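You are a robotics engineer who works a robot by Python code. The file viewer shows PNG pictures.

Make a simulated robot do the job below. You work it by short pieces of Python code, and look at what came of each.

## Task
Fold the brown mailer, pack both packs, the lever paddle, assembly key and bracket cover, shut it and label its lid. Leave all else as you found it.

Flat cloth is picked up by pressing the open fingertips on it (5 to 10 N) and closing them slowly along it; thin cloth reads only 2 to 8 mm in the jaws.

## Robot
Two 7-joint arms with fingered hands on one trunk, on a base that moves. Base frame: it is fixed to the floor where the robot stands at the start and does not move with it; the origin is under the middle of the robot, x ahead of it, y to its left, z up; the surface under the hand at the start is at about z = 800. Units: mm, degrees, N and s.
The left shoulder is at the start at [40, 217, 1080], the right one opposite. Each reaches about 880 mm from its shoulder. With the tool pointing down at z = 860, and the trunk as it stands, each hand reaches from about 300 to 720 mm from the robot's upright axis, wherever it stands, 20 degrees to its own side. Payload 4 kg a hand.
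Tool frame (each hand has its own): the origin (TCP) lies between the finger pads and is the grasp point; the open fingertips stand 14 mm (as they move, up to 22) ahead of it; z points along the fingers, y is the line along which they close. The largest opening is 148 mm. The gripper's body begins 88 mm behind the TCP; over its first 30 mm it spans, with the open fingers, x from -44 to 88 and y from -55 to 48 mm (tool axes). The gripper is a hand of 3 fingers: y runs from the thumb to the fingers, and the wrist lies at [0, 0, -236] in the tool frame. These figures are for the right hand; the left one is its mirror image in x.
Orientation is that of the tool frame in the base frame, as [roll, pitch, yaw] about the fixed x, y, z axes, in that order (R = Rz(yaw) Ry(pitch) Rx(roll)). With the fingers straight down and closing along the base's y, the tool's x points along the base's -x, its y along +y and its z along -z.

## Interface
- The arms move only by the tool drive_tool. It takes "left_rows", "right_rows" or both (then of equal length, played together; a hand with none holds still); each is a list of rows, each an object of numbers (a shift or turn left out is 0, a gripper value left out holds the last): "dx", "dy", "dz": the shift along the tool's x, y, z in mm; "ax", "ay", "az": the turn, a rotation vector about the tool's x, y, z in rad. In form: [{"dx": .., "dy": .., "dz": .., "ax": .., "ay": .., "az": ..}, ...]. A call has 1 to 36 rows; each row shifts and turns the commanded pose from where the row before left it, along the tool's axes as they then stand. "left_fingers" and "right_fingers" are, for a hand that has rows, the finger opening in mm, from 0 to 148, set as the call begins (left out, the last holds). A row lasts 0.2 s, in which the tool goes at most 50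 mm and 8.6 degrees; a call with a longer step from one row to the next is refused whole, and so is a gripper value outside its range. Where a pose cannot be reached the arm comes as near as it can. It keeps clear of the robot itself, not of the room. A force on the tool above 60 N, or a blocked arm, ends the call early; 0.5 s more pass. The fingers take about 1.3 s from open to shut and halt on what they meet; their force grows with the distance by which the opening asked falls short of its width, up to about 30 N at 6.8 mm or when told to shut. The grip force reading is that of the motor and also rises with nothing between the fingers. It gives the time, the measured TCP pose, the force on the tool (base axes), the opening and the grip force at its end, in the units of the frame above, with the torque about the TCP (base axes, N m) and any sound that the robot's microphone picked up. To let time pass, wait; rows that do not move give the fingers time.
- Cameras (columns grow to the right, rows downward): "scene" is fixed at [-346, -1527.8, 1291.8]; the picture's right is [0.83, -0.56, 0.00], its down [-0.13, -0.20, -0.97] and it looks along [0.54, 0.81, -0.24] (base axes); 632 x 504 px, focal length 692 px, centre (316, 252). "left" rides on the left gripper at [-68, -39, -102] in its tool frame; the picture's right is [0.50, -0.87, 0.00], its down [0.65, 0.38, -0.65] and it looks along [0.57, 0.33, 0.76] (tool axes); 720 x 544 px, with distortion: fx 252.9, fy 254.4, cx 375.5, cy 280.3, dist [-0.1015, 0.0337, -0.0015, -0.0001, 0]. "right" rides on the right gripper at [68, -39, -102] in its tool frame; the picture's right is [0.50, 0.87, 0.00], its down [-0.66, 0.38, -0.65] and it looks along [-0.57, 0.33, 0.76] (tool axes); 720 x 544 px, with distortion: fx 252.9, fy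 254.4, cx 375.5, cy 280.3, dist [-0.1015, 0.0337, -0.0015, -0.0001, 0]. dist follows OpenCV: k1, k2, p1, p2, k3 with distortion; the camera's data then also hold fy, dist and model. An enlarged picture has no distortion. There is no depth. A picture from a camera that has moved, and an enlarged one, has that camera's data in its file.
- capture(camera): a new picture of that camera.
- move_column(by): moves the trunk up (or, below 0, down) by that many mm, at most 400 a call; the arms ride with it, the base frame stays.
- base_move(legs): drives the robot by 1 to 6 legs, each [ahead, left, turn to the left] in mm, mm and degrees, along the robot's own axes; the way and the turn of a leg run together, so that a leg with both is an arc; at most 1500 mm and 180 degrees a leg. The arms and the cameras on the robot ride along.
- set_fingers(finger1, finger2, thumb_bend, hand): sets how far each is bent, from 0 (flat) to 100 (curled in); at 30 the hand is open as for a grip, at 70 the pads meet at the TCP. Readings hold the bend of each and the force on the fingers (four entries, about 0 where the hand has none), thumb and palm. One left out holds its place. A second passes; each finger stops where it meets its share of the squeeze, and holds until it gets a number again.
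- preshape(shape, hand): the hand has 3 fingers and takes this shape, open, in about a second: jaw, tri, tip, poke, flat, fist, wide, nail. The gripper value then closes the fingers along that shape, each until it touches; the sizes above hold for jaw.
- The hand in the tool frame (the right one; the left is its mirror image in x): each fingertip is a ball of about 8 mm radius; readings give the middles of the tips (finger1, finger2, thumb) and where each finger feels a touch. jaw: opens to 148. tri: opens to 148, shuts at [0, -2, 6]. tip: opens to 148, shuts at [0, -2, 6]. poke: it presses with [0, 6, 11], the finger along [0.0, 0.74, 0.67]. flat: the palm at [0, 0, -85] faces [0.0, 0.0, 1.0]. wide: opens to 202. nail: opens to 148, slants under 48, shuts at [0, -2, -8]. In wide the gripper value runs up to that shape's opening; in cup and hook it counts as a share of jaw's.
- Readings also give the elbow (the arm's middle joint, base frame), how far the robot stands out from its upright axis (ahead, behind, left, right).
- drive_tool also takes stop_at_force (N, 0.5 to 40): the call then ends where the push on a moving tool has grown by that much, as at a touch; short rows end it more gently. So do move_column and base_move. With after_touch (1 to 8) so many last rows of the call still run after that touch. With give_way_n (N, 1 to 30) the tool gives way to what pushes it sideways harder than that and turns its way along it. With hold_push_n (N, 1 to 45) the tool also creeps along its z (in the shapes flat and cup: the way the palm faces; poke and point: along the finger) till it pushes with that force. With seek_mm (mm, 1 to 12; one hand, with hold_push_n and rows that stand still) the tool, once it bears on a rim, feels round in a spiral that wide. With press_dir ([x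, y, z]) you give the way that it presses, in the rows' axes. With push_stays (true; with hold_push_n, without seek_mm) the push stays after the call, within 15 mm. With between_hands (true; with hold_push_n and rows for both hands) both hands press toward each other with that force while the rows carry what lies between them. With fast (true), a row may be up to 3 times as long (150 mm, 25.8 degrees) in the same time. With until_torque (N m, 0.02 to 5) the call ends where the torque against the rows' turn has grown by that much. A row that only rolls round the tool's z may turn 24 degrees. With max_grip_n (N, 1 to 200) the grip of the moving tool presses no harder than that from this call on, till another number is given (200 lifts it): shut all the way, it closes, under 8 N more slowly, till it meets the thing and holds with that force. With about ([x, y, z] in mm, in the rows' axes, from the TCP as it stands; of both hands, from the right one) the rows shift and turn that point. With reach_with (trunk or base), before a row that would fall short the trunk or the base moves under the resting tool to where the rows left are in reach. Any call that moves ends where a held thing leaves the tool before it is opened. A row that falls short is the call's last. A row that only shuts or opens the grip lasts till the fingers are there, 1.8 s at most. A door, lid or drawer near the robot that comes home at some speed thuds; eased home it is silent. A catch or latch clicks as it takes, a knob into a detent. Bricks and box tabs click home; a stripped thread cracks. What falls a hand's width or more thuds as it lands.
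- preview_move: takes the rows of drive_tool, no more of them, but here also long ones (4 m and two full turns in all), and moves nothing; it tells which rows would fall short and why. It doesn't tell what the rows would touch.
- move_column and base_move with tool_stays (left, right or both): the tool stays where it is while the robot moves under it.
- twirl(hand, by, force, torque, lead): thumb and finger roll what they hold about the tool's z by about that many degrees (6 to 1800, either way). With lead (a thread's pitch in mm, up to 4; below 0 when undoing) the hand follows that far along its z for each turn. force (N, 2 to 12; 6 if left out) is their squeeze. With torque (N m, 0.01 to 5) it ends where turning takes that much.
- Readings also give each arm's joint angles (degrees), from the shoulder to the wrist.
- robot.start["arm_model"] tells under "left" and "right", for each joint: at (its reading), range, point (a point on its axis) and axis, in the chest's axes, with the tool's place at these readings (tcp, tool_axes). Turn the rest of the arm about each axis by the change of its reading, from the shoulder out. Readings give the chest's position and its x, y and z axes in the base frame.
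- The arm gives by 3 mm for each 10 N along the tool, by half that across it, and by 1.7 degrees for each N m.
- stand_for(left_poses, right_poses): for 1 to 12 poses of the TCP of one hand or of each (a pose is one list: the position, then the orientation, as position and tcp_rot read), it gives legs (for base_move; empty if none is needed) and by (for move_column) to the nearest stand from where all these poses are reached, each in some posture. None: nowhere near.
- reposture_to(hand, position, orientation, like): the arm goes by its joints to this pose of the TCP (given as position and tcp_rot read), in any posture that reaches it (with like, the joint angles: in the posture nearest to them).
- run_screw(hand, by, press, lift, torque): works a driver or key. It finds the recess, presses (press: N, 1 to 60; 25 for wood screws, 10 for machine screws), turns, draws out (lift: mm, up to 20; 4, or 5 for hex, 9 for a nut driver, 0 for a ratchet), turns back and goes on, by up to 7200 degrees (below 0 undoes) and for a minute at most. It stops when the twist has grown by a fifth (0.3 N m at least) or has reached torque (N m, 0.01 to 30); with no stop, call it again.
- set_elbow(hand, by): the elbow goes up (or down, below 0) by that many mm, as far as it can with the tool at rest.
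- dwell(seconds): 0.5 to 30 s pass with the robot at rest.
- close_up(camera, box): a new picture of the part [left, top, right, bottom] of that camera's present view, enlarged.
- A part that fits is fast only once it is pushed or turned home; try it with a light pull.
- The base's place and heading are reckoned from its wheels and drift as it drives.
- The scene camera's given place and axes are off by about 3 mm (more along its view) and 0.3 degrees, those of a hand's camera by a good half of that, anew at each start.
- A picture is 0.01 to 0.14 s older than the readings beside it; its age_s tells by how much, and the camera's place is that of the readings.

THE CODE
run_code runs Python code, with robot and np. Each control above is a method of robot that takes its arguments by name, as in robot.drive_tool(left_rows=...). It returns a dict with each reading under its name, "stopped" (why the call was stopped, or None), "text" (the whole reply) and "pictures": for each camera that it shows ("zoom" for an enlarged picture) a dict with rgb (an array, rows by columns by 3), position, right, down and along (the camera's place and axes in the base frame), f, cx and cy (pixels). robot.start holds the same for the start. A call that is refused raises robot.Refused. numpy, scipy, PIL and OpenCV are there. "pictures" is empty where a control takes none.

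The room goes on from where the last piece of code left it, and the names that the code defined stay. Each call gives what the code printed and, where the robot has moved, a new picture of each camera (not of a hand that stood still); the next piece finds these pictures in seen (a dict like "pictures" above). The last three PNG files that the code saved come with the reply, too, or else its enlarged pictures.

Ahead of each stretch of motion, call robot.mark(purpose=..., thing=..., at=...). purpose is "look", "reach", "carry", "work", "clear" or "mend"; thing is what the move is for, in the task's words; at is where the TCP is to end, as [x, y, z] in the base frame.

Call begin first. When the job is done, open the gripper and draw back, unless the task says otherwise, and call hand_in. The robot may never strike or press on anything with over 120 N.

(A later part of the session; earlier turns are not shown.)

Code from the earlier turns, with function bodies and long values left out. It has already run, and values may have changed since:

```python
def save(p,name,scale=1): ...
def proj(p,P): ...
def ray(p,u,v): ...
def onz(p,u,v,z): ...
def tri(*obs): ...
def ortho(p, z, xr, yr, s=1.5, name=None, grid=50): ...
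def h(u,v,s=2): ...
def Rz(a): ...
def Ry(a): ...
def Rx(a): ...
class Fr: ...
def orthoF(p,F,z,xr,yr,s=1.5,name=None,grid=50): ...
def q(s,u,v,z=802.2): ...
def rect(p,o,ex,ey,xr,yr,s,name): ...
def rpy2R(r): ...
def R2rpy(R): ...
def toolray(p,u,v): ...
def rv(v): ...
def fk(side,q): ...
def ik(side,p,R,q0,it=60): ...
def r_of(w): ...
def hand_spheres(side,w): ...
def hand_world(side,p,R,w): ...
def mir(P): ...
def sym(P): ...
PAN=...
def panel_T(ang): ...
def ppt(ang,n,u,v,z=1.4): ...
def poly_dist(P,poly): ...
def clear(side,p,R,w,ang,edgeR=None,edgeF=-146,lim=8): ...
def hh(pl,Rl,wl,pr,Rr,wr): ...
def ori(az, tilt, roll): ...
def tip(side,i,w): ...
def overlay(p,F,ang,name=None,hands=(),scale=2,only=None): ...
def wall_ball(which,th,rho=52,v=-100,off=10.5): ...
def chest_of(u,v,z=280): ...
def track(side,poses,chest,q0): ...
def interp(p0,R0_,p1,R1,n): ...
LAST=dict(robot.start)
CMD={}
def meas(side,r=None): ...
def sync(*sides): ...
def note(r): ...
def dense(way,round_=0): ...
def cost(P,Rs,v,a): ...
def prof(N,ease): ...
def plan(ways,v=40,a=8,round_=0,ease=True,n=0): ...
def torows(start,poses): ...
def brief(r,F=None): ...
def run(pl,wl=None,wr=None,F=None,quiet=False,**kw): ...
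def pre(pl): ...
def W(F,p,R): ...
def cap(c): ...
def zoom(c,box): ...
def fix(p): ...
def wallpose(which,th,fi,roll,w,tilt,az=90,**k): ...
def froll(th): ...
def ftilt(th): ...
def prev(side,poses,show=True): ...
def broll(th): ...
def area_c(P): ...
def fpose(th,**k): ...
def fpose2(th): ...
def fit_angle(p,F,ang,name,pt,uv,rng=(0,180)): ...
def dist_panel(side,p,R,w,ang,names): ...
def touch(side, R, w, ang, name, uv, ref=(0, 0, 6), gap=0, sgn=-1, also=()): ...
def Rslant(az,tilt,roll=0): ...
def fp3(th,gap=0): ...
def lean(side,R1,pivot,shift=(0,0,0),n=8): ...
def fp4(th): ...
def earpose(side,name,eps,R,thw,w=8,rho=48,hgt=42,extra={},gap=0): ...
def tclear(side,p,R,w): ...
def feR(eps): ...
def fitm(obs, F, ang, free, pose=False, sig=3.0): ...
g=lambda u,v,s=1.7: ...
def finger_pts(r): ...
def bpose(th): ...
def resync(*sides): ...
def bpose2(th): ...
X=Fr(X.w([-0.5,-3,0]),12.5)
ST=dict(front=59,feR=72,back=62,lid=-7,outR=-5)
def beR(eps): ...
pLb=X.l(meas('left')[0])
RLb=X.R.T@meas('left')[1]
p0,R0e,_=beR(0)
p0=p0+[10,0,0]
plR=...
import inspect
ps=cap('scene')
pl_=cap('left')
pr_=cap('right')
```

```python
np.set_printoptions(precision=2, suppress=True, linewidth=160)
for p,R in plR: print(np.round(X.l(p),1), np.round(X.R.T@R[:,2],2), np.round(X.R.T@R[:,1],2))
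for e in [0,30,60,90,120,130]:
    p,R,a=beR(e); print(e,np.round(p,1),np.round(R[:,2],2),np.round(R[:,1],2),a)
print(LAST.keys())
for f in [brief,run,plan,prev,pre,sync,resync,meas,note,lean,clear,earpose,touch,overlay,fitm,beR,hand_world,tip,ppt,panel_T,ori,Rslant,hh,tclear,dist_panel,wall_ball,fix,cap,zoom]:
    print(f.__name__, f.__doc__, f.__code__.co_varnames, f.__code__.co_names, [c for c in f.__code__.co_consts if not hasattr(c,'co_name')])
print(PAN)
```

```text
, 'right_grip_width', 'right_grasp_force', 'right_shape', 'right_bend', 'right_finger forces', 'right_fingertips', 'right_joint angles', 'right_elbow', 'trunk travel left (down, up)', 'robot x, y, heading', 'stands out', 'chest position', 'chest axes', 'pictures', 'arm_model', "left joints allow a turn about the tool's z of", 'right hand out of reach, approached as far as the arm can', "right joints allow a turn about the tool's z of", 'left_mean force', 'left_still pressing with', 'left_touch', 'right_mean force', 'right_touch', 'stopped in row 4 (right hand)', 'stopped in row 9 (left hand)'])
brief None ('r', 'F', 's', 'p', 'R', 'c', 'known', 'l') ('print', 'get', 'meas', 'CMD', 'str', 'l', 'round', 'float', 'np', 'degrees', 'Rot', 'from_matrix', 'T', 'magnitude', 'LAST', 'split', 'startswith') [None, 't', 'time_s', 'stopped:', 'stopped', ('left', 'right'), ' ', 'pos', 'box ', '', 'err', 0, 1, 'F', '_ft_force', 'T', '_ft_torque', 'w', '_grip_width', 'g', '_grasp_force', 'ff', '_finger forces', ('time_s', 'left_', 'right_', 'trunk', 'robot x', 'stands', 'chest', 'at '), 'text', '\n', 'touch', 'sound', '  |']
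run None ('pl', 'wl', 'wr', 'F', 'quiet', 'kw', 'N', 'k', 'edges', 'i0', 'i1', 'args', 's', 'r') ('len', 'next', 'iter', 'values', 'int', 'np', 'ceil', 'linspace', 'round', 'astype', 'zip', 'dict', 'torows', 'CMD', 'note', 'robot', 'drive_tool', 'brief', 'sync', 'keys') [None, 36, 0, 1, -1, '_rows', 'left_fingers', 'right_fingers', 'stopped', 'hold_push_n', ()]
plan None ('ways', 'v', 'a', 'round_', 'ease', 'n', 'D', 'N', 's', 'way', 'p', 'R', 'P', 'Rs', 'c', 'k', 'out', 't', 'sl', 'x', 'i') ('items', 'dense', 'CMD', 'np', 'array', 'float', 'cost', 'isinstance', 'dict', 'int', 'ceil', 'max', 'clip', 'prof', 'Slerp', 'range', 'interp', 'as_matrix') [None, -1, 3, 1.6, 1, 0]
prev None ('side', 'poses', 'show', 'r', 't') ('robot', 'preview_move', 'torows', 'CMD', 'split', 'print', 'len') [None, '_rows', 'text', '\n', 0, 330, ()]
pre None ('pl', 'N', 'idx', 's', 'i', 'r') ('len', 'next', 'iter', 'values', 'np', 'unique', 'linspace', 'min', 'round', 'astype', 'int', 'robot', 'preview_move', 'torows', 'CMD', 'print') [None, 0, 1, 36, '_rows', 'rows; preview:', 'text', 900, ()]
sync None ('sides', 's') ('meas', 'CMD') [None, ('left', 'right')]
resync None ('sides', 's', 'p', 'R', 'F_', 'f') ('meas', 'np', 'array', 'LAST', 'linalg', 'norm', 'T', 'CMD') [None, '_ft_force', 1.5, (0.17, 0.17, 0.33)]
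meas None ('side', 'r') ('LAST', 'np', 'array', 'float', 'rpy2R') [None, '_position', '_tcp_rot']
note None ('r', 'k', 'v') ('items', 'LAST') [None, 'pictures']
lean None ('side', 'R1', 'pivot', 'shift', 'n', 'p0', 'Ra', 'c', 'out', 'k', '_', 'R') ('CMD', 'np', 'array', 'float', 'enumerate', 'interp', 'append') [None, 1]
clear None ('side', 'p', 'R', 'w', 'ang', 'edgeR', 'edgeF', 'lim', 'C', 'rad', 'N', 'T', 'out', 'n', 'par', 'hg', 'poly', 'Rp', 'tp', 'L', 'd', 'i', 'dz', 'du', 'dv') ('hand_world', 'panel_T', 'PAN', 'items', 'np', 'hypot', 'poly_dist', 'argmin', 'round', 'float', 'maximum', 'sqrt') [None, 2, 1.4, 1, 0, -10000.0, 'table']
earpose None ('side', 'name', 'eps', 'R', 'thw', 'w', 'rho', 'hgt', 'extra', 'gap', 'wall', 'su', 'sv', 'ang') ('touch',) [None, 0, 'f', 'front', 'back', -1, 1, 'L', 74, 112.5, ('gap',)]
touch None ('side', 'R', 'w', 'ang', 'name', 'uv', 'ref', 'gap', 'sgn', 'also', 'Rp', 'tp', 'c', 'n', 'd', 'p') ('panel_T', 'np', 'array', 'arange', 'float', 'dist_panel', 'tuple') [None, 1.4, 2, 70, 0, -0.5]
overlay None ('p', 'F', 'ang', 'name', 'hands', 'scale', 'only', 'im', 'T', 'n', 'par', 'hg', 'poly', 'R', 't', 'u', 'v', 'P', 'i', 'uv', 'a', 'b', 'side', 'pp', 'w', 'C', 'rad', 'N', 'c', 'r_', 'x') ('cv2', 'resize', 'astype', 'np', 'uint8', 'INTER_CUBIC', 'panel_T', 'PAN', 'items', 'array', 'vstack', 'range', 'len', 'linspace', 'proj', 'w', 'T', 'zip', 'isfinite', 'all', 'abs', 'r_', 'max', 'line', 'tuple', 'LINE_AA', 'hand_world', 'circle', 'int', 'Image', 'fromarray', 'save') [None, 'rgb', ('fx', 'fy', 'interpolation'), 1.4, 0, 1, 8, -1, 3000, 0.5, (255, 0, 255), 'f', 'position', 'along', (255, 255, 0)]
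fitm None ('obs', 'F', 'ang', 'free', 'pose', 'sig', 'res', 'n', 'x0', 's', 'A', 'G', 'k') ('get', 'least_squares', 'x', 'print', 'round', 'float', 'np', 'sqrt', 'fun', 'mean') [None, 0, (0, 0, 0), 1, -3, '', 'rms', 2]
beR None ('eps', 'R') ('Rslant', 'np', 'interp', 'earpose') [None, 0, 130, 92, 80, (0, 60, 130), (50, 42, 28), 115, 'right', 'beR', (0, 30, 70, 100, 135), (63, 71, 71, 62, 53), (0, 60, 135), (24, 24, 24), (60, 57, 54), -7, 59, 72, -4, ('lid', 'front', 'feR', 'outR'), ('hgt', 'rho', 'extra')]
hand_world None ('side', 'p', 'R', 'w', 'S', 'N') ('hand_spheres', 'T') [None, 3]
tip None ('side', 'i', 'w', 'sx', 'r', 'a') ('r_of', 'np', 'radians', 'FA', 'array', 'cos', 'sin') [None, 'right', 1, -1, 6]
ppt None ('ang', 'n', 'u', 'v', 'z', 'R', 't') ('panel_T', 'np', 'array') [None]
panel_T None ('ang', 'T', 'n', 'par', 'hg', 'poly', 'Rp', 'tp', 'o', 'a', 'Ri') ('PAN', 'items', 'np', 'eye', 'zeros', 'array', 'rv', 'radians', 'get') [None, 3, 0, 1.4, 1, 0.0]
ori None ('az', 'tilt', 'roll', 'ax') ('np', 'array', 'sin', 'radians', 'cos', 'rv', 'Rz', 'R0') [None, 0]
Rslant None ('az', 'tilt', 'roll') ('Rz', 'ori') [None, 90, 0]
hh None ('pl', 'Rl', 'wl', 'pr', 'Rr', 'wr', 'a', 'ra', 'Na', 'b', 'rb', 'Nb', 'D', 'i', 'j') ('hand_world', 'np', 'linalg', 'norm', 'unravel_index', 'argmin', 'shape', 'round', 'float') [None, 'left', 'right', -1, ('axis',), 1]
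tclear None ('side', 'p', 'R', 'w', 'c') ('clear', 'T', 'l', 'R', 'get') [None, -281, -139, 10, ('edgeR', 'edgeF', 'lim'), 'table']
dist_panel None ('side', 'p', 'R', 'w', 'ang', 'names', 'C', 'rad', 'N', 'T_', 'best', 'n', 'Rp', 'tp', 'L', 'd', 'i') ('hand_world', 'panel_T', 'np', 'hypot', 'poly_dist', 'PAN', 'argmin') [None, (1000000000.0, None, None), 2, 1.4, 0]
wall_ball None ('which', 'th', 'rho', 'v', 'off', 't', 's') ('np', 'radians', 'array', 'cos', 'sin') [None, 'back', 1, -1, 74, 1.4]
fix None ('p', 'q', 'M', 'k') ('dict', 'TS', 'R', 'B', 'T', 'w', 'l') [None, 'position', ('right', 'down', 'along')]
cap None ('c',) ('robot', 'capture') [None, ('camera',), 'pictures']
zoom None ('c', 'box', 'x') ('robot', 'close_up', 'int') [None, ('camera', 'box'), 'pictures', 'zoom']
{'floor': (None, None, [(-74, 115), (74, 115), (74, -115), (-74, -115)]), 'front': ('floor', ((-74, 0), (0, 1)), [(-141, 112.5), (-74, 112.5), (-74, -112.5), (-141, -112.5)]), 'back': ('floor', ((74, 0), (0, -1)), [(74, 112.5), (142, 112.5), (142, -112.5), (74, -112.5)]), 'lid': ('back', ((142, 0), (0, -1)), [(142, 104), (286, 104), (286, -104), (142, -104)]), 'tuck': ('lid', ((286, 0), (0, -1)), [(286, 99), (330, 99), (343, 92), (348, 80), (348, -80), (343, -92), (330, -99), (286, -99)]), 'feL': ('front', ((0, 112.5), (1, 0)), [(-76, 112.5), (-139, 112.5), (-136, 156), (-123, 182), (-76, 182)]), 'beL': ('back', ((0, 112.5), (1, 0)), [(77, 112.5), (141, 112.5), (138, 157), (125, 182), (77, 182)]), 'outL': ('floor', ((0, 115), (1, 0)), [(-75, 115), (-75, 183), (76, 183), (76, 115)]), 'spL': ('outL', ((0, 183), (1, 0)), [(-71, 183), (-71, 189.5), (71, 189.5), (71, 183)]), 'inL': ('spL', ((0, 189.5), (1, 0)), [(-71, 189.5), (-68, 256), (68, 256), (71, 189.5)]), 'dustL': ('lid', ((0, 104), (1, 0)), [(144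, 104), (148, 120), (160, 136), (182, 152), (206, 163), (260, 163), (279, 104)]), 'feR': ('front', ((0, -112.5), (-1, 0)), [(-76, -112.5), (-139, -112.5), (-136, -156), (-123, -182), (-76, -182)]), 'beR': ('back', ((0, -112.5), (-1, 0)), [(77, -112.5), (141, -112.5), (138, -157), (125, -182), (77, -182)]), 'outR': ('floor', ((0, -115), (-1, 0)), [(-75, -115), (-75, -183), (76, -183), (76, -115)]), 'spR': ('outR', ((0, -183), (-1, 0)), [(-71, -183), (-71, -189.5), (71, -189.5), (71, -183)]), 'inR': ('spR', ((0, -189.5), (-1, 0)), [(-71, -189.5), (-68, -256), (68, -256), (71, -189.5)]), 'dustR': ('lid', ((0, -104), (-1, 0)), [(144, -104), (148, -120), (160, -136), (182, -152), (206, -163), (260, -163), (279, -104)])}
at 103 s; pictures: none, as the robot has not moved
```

```python
for p,R in plR: print(np.round(X.l(p),1), np.round(X.R.T@R[:,2],2), np.round(X.R.T@R[:,1],2))
for e in [0,30,60,90,120,130]:
    p,R,a=beR(e); print(e,np.round(p,1),np.round(R[:,2],2),np.round(R[:,1],2),a, clear('right',p,R,8,a,edgeR=-70))
print(LAST['left_ft_force'], LAST['left_position'], LAST['right_joint angles'], LAST['left_joint angles'])
C,rad,N=hand_world('right',np.zeros(3),np.eye(3),8)
for c,r_,n in zip(C,rad,N): print(n,np.round(c),r_,end=' | ')
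```

```text
[ 183.9 -116.5   62.2] [ 0.12  0.97 -0.23] [-0.19 -0.2  -0.96]
[ 182.6 -128.9   60.7] [ 0.12  0.96 -0.26] [-0.25 -0.23 -0.94]
[ 181.1 -144.4   58.8] [ 0.11  0.95 -0.3 ] [-0.32 -0.25 -0.91]
[ 179.5 -160.    56.9] [ 0.1   0.94 -0.34] [-0.39 -0.28 -0.88]
[ 176.6 -174.4   54.1] [ 0.08  0.92 -0.38] [-0.46 -0.3  -0.83]
[ 170.  -179.9   49.3] [ 0.07  0.9  -0.44] [-0.57 -0.32 -0.75]
[ 162.9 -184.2   44.2] [ 0.05  0.87 -0.49] [-0.67 -0.33 -0.66]
[ 155.7 -188.5   39.1] [ 0.03  0.84 -0.54] [-0.76 -0.33 -0.56]
[ 150.4 -189.9   30.6] [-0.    0.81 -0.58] [-0.83 -0.33 -0.45]
[ 150.2 -184.2   15.9] [-0.01  0.79 -0.61] [-0.86 -0.32 -0.39]
[ 150.3 -179.5    4.3] [-0.02  0.77 -0.63] [-0.89 -0.31 -0.35]
[ 150.3 -177.1   -1.5] [-0.03  0.77 -0.64] [-0.9  -0.3  -0.32]
0 [ 140.3 -177.1   -1.5] [-0.03  0.77 -0.64] [-0.9  -0.3  -0.32] {'back': np.float64(63.0), 'beR': 0, 'lid': -7, 'front': 59, 'feR': 72, 'outR': -4} {'beR': (-0.1, 'f2p')}
30 [  77.8 -182.    29.6] [ 0.01  0.72 -0.69] [-0.91 -0.28 -0.3 ] {'back': np.float64(71.0), 'beR': 30, 'lid': -7, 'front': 59, 'feR': 72, 'outR': -4} {'beR': (-0.4, 'f2m')}
60 [  44.3 -162.3   41.4] [ 0.04  0.67 -0.74] [-0.92 -0.26 -0.28] {'back': np.float64(71.0), 'beR': 60, 'lid': -7, 'front': 59, 'feR': 72, 'outR': -4} {'beR': (-0.5, 'f2d')}
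90 [  33.2 -132.    51.6] [ 0.06  0.58 -0.81] [-0.94 -0.24 -0.25] {'back': np.float64(65.0), 'beR': 90, 'lid': -7, 'front': 59, 'feR': 72, 'outR': -4} {'beR': (-0.0, 'f2d')}
120 [  40.6 -101.6   56.8] [ 0.08  0.49 -0.87] [-0.95 -0.22 -0.21] {'back': np.float64(56.85714285714286), 'beR': 120, 'lid': -7, 'front': 59, 'feR': 72, 'outR': -4} {'beR': (-0.3, 'thd')}
130 [ 45.5 -92.7  56.4] [ 0.08  0.46 -0.88] [-0.96 -0.21 -0.2 ] {'back': np.float64(54.285714285714285), 'beR': 130, 'lid': -7, 'front': 59, 'feR': 72, 'outR': -4} {'beR': (-0.4, 'thd')}
[4.8, 1.1, 24.3] [532.6, -591.8, 817.0] [67.1, 29.6, -51.7, 56.1, -72.9, 87.6, -94.2] [78.3, 36.1, -72.8, 119.5, -115.4, 78.8, 95.7]
f1p [ 33.  19. -90.] 12.0 | f1p [ 34.  20. -81.] 11.833333333333334 | f1p [ 35.  20. -73.] 11.666666666666666 | f1p [ 36.  21. -64.] 11.5 | f1p [ 37.  21. -56.] 11.333333333333332 | f1p [ 38.  22. -47.] 11.166666666666668 | f1p [ 39.  23. -39.] 11.0 | f1m [ 34.  20. -32.] 10.625 | f1m [ 30.  17. -26.] 10.25 | f1m [ 25.  14. -19.] 9.875 | f1m [ 20.  12. -13.] 9.5 | f1d [17. 10. -7.] 9.0 | f1d [14.  8. -0.] 8.5 | f1d [10.  6.  6.] 8.0 | f2p [-33.  19. -90.] 12.0 | f2p [-34.  20. -81.] 11.833333333333334 | f2p [-35.  20. -73.] 11.666666666666666 | f2p [-36.  21. -64.] 11.5 | f2p [-37.  21. -56.] 11.333333333333332 | f2p [-38.  22. -47.] 11.166666666666668 | f2p [-39.  23. -39.] 11.0 | f2m [-34.  20. -32.] 10.625 | f2m [-30.  17. -26.] 10.25 | f2m [-25.  14. -19.] 9.875 | f2m [-20.  12. -13.] 9.5 | f2d [-17.  10.  -7.] 9.0 | f2d [-14.   8.  -0.] 8.5 | f2d [-10.   6.   6.] 8.0 | thp [  0. -38. -90.] 12.0 | thp [  0. -39. -81.] 11.833333333333334 | thp [  0. -40. -73.] 11.666666666666666 | thp [  0. -42. -64.] 11.5 | thp [  0. -43. -56.] 11.333333333333332 | thp [  0. -44. -47.] 11.166666666666668 | thp [  0.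 -45. -39.] 11.0 | thm [  0. -40. -32.] 10.625 | thm [  0. -34. -26.] 10.25 | thm [  0. -29. -19.] 9.875 | thm [  0. -23. -13.] 9.5 | thd [  0. -19.  -7.] 9.0 | thd [  0. -16.  -0.] 8.5 | thd [  0. -12.   6.] 8.0 | body [  35.    0. -100.] 13.0 | body [  35.    0. -115.] 13.0 | body [  35.    0. -130.] 13.0 | body [  30.   17. -100.] 13.0 | body [  30.   17. -115.] 13.0 | body [  30.   17. -130.] 13.0 | body [  18.   30. -100.] 13.0 | body [  18.   30. -115.] 13.0 | body [  18.   30. -130.] 13.0 | body [   0.   35. -100.] 13.0 | body [   0.   35. -115.] 13.0 | body [   0.   35. -130.] 13.0 | body [ -17.   30. -100.] 13.0 | body [ -17.   30. -115.] 13.0 | body [ -17.   30. -130.] 13.0 | body [ -30.   17. -100.] 13.0 | body [ -30.   17. -115.] 13.0 | body [ -30.   17. -130.] 13.0 | body [ -35.    0. -100.] 13.0 | body [ -35.    0. -115.] 13.0 | body [ -35.    0. -130.] 13.0 | body [ -30.  -18. -100.] 13.0 | body [ -30.  -18. -115.] 13.0 | body [ -30.  -18. -130.] 13.0 | body [ -18.  -30. -100.] 13.0 | body [ -18.  -30. -115.] 13.0 | body [ -18.  -30. -130.] 13.0 | body [  -0.  -35. -100.] 13.0 | body [  -0.  -35. -115.] 13.0 | body [  -0.  -35. -130.] 13.0 | body [  18.  -30. -100.] 13.0 | body [  18.  -30. -115.] 13.0 | body [  18.  -30. -130.] 13.0 | body [  30.  -18. -100.] 13.0 | body [  30.  -18. -115.] 13.0 | body [  30.  -18. -130.] 13.0 | body [   0.    0. -110.] 25.0 | wrist [   0.    0. -160.] 42.0 | wrist [   0.    0. -190.] 42.0 | wrist [   0.    0. -236.] 55.0 | cam [  72.  -41. -110.] 20.0 | cam [  55.  -32. -125.] 20.0 |
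at 103 s; pictures: none, as the robot has not moved
```

```python
robot.mark(purpose='reach', thing='right back ear of the mailer', at=[float(x) for x in plR[-1][0]])
pl=plan({'right':plR[1:]},v=30,a=7); pre(pl)
r=run(pl,wr=8,F=X)
sw=[W(X,*beR(e)[:2]) for e in range(0,71,10)]
robot.mark(purpose='work', thing='fold the right back ear in', at=[float(x) for x in sw[-1][0]])
pl=plan({'right':sw},v=16,a=6); pre(pl)
r=run(pl,F=X)
```

```text
11 rows; preview: every row is in reach
right fingertips at the last pose, as now bent (base frame): [[721.0, -776.0, 741.0], [651.0, -718.0, 829.0], [775.0, -694.0, 820.0]]
t 105.5 stopped: None
  left pos [ 532.7 -591.7  816.9] box [ 0.6   2.74 16.9 ] err [ 2.08  1.51 12.82] 1.3 F [3.8, 0.4, 24.5] T [-0.04, -0.16, -0.02] w 6.8 g 17.3 ff [0.0, 0.0, 0.1, 0.0, 46.4, 0.0]
  right pos [ 717.3 -734.9  797.7] box [ 149.83 -177.02   -2.3 ] err [-0.47 -0.03 -0.79] 0.5 F [-0.5, -0.4, 0.9] T [-0.03, 0.05, -0.06] w 10.6 g 9.8 ff [0.0, 0.0, 0.0, 0.0, 0.1, 0.0]
  | left_touch: [-, -, [-2.7, -5.0, 7.6]]
  | right joints allow a turn about the tool's z of: [220.0, -120.0]
10 rows; preview: every row is in reach
right fingertips at the last pose, as now bent (base frame): [[602.0, -738.0, 840.0], [596.0, -730.0, 847.0], [610.0, -728.0, 846.0]]
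t 108.1 stopped: None
  left pos [ 533.1 -591.4  816.7] box [ 1.06  2.94 16.7 ] err [ 2.48  1.81 12.62] 1.2 F [4.3, 1.6, 25.1] T [0.01, -0.14, 0.01] w 6.0 g 14.4 ff [0.0, 0.0, 0.0, 0.1, 42.4, 0.0]
  right pos [ 601.8 -735.5  845.6] box [  36.94 -152.61   45.6 ] err [-0.37  0.41  1.66] 0.5 F [1.3, -0.7, 0.2] T [0.0, 0.0, -0.01] w 8.2 g 0.0 ff [0.1, 0.6, 0.0, 0.0, 0.0, 0.1]
  | left_touch: [-, -, [-2.9, -3.6, 8.1]]
  | right_touch: [-, [-19.6, 5.9, 8.3], -]
  | right joints allow a turn about the tool's z of: [180.0, -160.0]
at 108 s; pictures: scene, right
```

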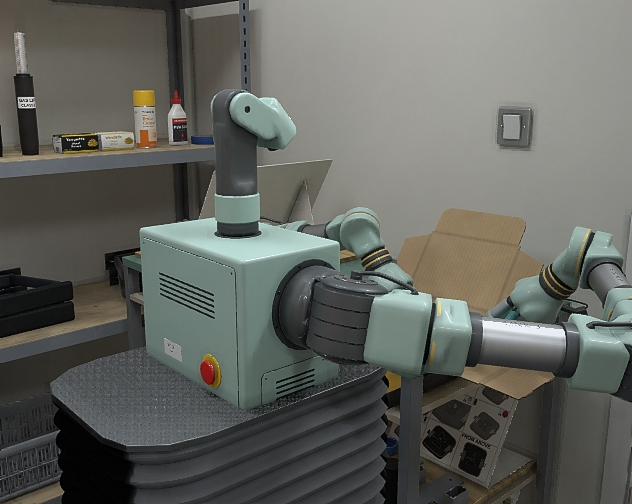

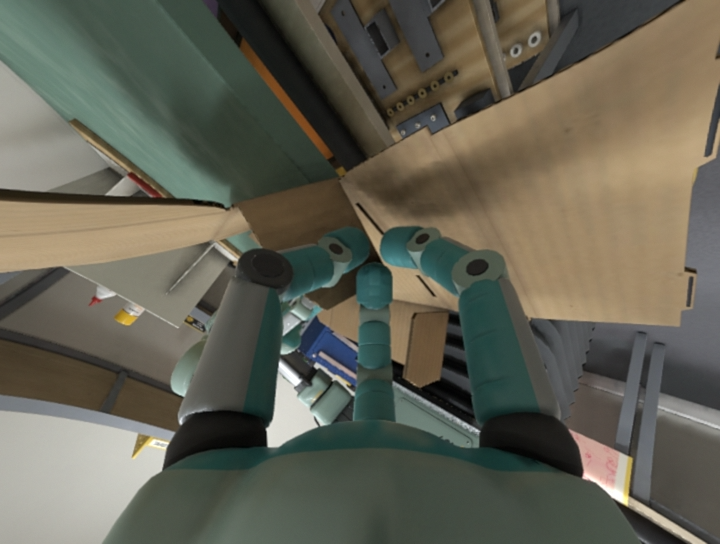

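```python
a=dict(beR(70)[2]); print(a)
pr_=seen['right']; overlay(pr_,X,a,'a_right.png',scale=2)
zs=zoom('scene',[390,190,590,400]); overlay(fix(zs),X,a,'a_scene.png',scale=1.5)
pl_=cap('left'); overlay(pl_,X,a,'a_left.png',scale=1.7)
```

```text
{'back': np.float64(71.0), 'beR': 70, 'lid': -7, 'front': 59, 'feR': 72, 'outR': -4}
at 108 s; pictures: a_right.png, a_scene.png, a_left.png
```

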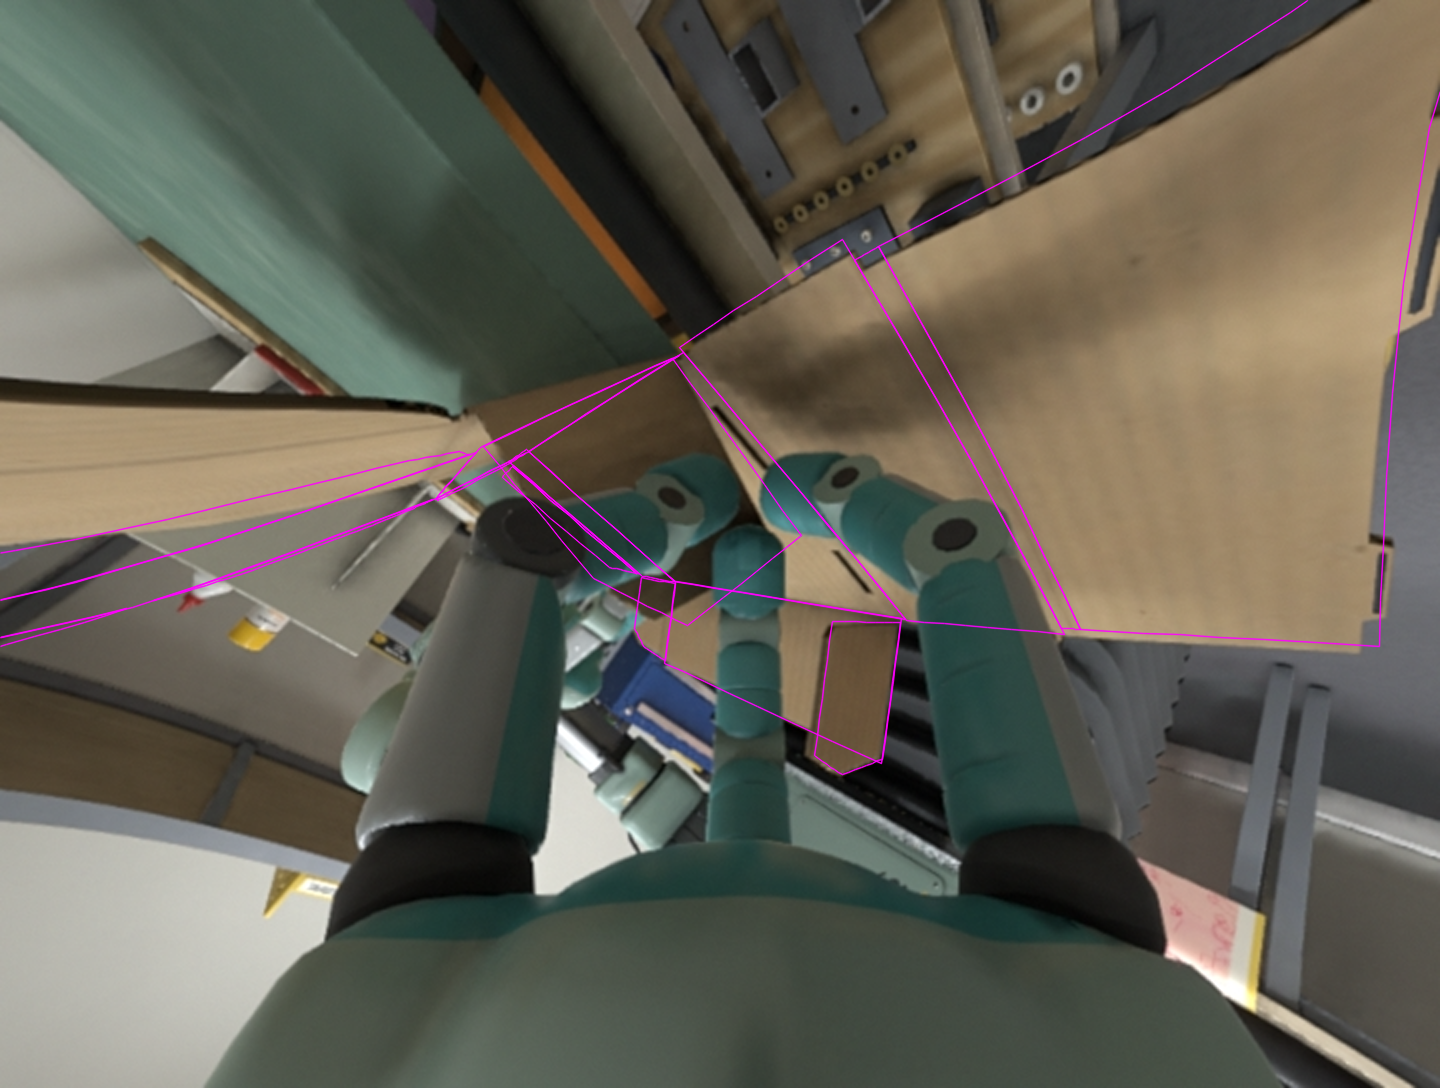

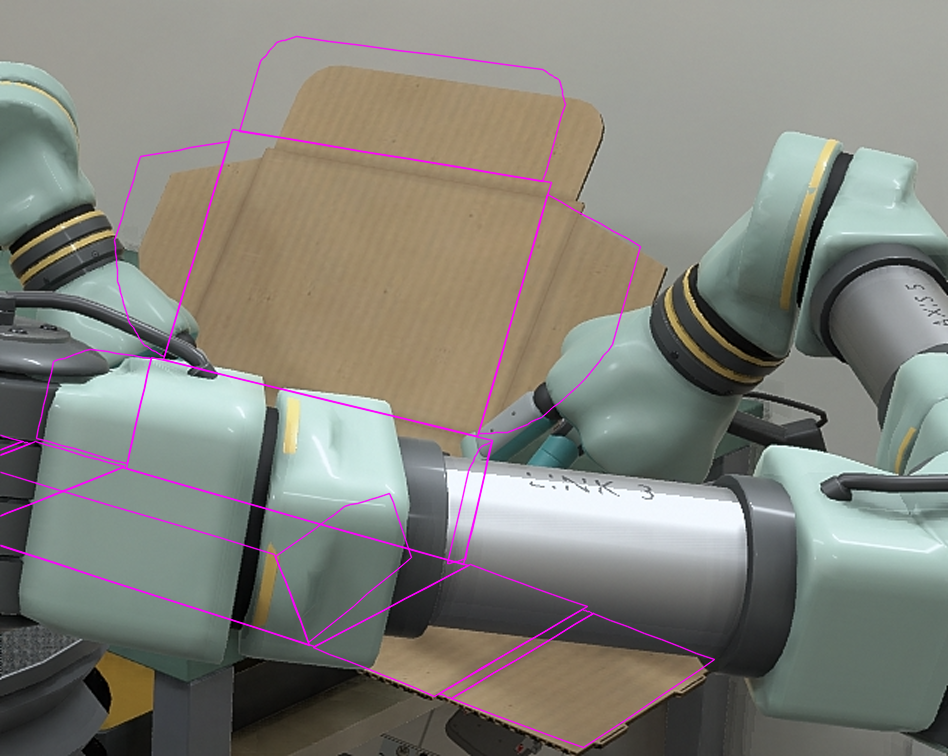

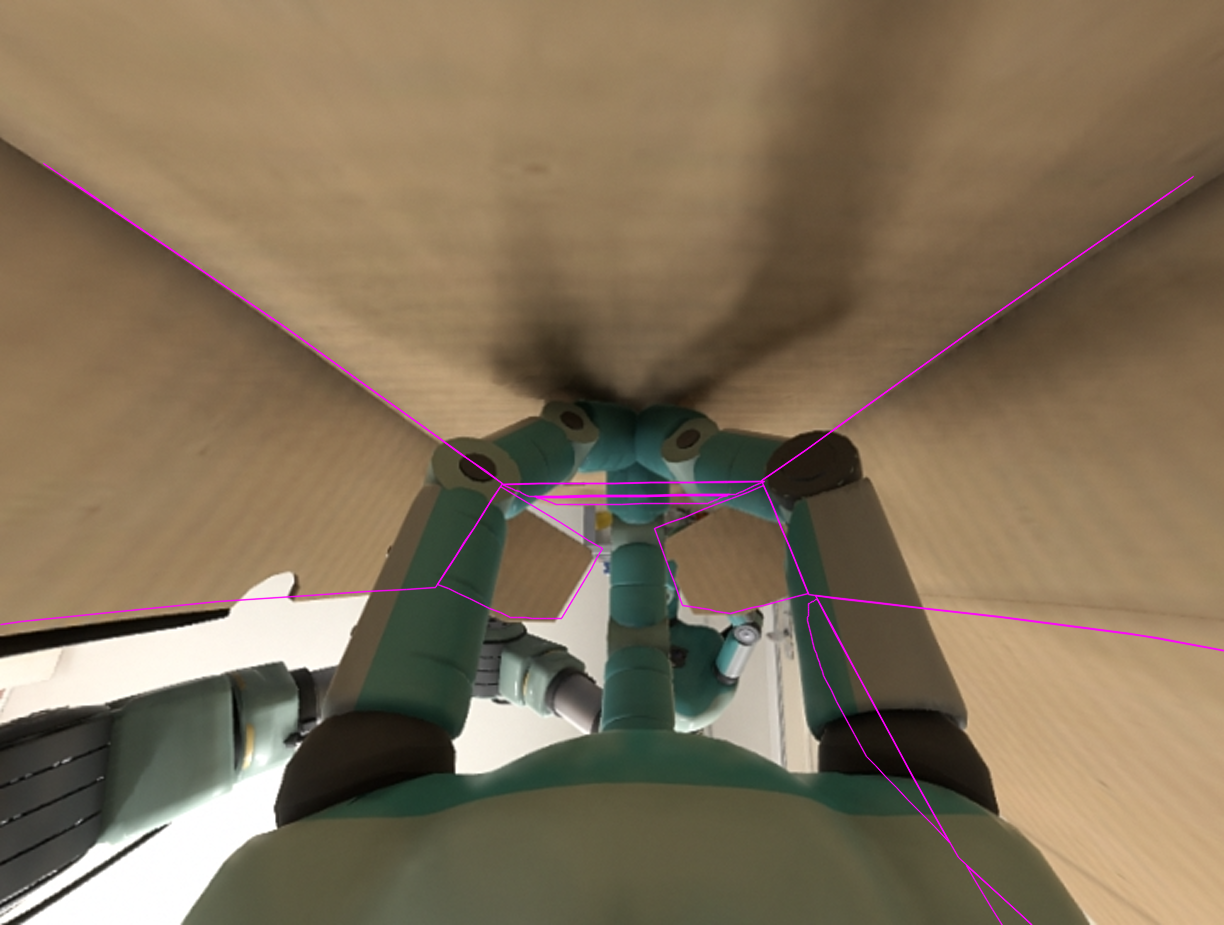

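```python
from scipy.optimize import least_squares
def fit2(obs,F,ang,free,pose=False,show=True):
    # obs: (pic, panel, (u,v), (px,py)) ; returns ang,F
    def mk(x):
        A=dict(ang); 
        for i,n in enumerate(free): A[n]=x[i]
        G=F
        if pose:
            d=x[len(free):]
            G=Fr(F.w(np.array([d[0],d[1],0.]))[:2] if False else F.w(np.array([d[0],d[1],0.])),F.yaw+d[2])
        return A,G
    def res(x):
        A,G=mk(x); o=[]
        for p,n,uv,px in obs:
            P=G.w(ppt(A,n,*uv)) if len(uv)==2 else G.w(ppt(A,n,uv[0],uv[1],uv[2]))
            o+=list(np.ravel(proj(p,P))-np.array(px))
        return np.array(o)
    x0=[ang.get(n,0) for n in free]+([0,0,0] if pose else [])
    s=least_squares(res,x0,loss='soft_l1',f_scale=2)
    A,G=mk(s.x)
    if show: print({n:round(float(A[n]),1) for n in free}, np.round(s.x[len(free):],1), 'res',np.round(s.fun,1))
    return A,G
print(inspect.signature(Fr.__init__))
obs=[(pr_,'back',(142,-112.5),(470/2,410/2)),(pl_,'beR',(77,-182),(665/1.7,545/1.7)),(pl_,'beR',(125,-182),(700/1.7,614/1.7))]
A,_=fit2(obs,X,a,['back','beR'])
overlay(pr_,X,A,'a_right.png',scale=2);overlay(pl_,X,A,'a_left.png',scale=1.7)
p,R=meas('right'); print(dist_panel('right',X.l(p),X.R.T@R,8,A,['beR']))
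```

```text
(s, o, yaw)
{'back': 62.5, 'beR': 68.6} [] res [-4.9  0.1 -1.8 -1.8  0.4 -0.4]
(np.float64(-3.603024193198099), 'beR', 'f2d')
at 108 s; pictures: a_right.png, a_left.png
```

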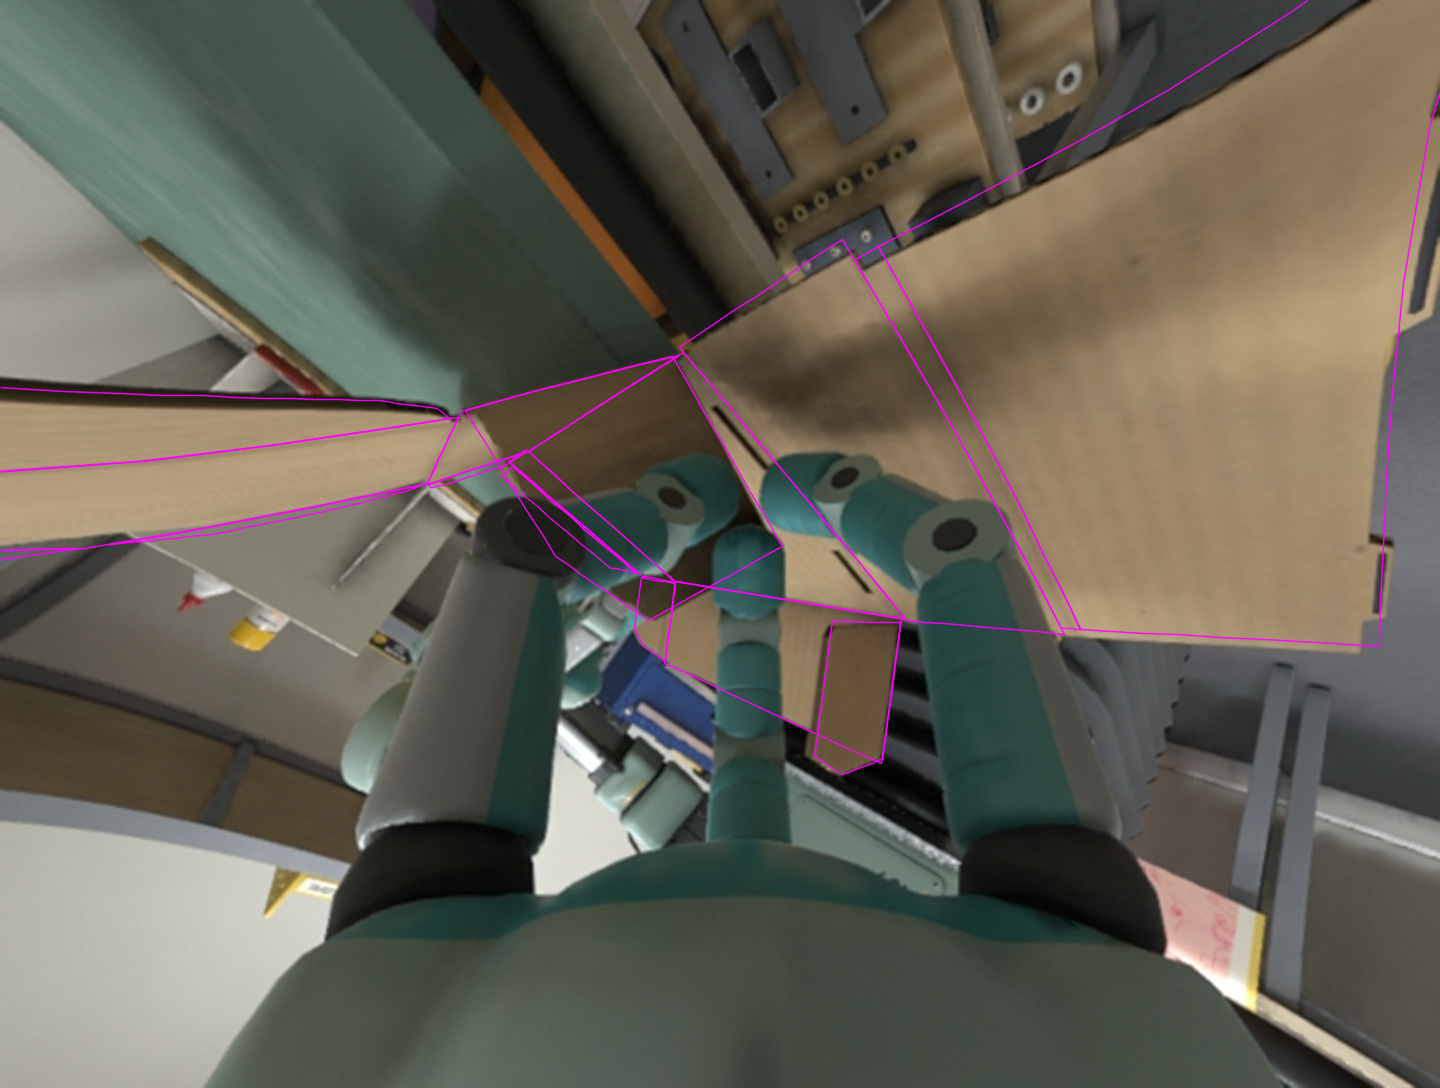

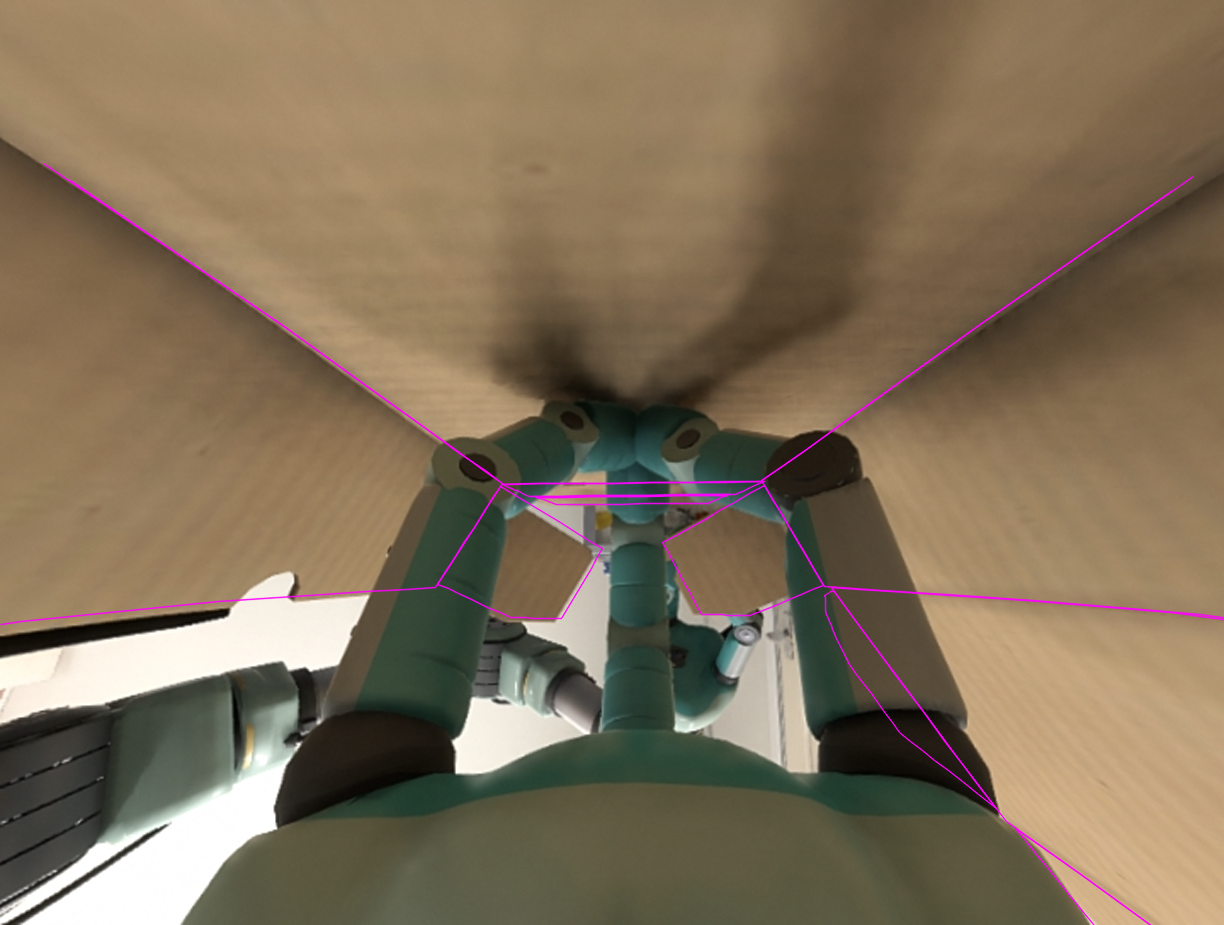

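```python
def beR2(eps):
    R=Rslant(np.interp(eps,(0,130),(92,80)),np.interp(eps,(0,60,130),(50,42,28)),115)
    return earpose('right','beR',eps,R,np.interp(eps,(0,95,135),(62.5,62.5,57)),hgt=24,rho=np.interp(eps,(0,60,135),(60,57,54)),extra=dict(lid=-7,front=59,feR=72,outR=-4))
pL,RL=meas('left')
for e in [70,80,90,100,110,120,132]:
    p,R,a=beR2(e); print(e,np.round(p,1),clear('right',p,R,8,a,edgeR=-70), hh(X.l(pL),X.R.T@RL,6,p,R,8))
sw=[W(X,*beR2(e)[:2]) for e in [80,90,100,110,120,126,132]]
pl=plan({'right':sw},v=16,a=6); pre(pl)
robot.mark(purpose='work', thing='fold the right back ear in', at=[float(x) for x in sw[-1][0]])
r=run(pl,F=X)
```

```text
70 [  43.2 -153.1   48.9] {'beR': (-0.5, 'f2d')} (120.9, 'f2m', 'f2d')
80 [  38.3 -142.7   51.6] {'beR': (-0.4, 'f2d')} (109.3, 'f2m', 'f2d')
90 [  35.2 -132.    53.3] {'beR': (-0.0, 'f2d')} (97.8, 'f2p', 'f2d')
100 [  34.7 -120.    54.4] {'beR': (-0.5, 'f2d')} (84.9, 'f2p', 'f2m')
110 [  36.1 -110.5   55.3] {'beR': (-0.4, 'thd')} (74.5, 'f2p', 'f2m')
120 [  38.7 -101.6   55.5] {'beR': (-0.4, 'thd')} (64.5, 'f2p', 'f2m')
132 [ 43.2 -91.3  54.5] {'beR': (-0.4, 'thd')} (53.6, 'f2p', 'f2m')
6 rows; preview: every row is in reach
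right fingertips at the last pose, as now bent (base frame): [[593.0, -681.0, 846.0], [583.0, -664.0, 855.0], [604.0, -666.0, 854.0]]
t 109.7 stopped: None
  left pos [ 533.9 -591.4  816.7] box [ 1.84  2.77 16.7 ] err [ 3.28  1.81 12.62] 1.3 F [4.8, 1.2, 24.3] T [-0.04, -0.14, 0.02] w 6.0 g 13.7 ff [0.1, 0.0, 0.0, 0.0, 41.4, 0.0]
  right pos [ 592.3 -674.3  857.7] box [ 40.91 -90.81  57.7 ] err [-2.39 -0.    3.17] 0.2 F [-0.7, -0.1, 0.4] T [0.01, 0.02, -0.02] w 7.8 g 0.1 ff [0.1, 0.0, 0.0, 0.0, 0.6, 0.0]
  | left_touch: [-, -, [-2.6, -4.1, 8.1]]
  | right_touch: [-, -, [-4.5, -12.8, 15.3]]
  | right joints allow a turn about the tool's z of: [190.0, -190.0]
at 110 s; pictures: scene, right
```

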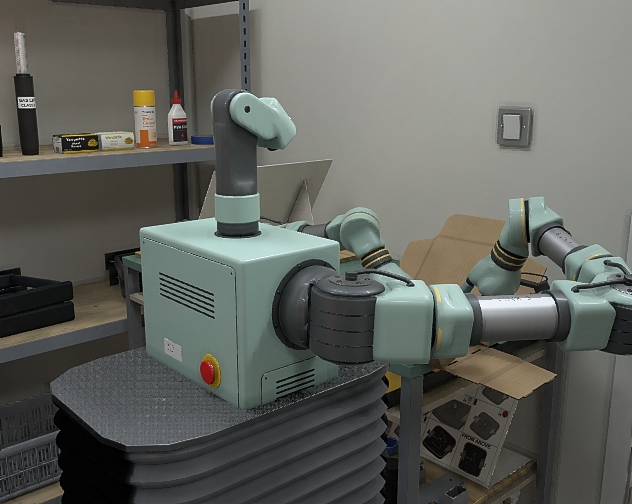

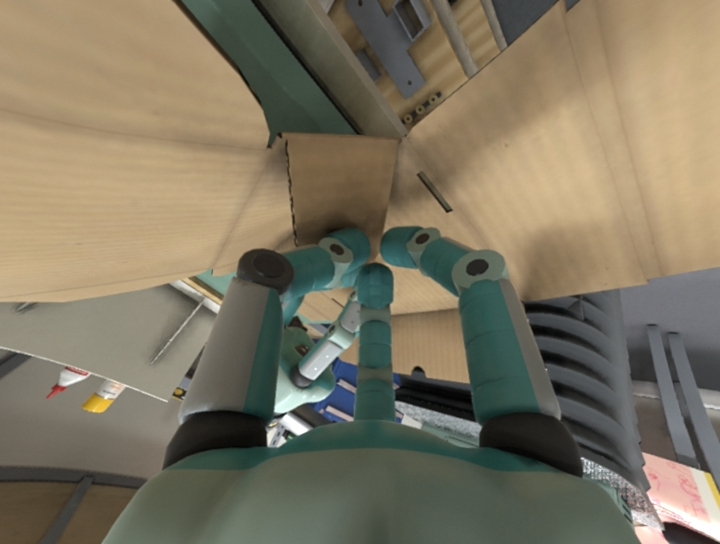

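```python
a=dict(beR2(132)[2])
pr_=seen['right']; overlay(pr_,X,a,'a_right.png',scale=2)
pl_=cap('left'); overlay(pl_,X,a,'a_left.png',scale=1.7)
```

```text
at 110 s; pictures: a_right.png, a_left.png
```

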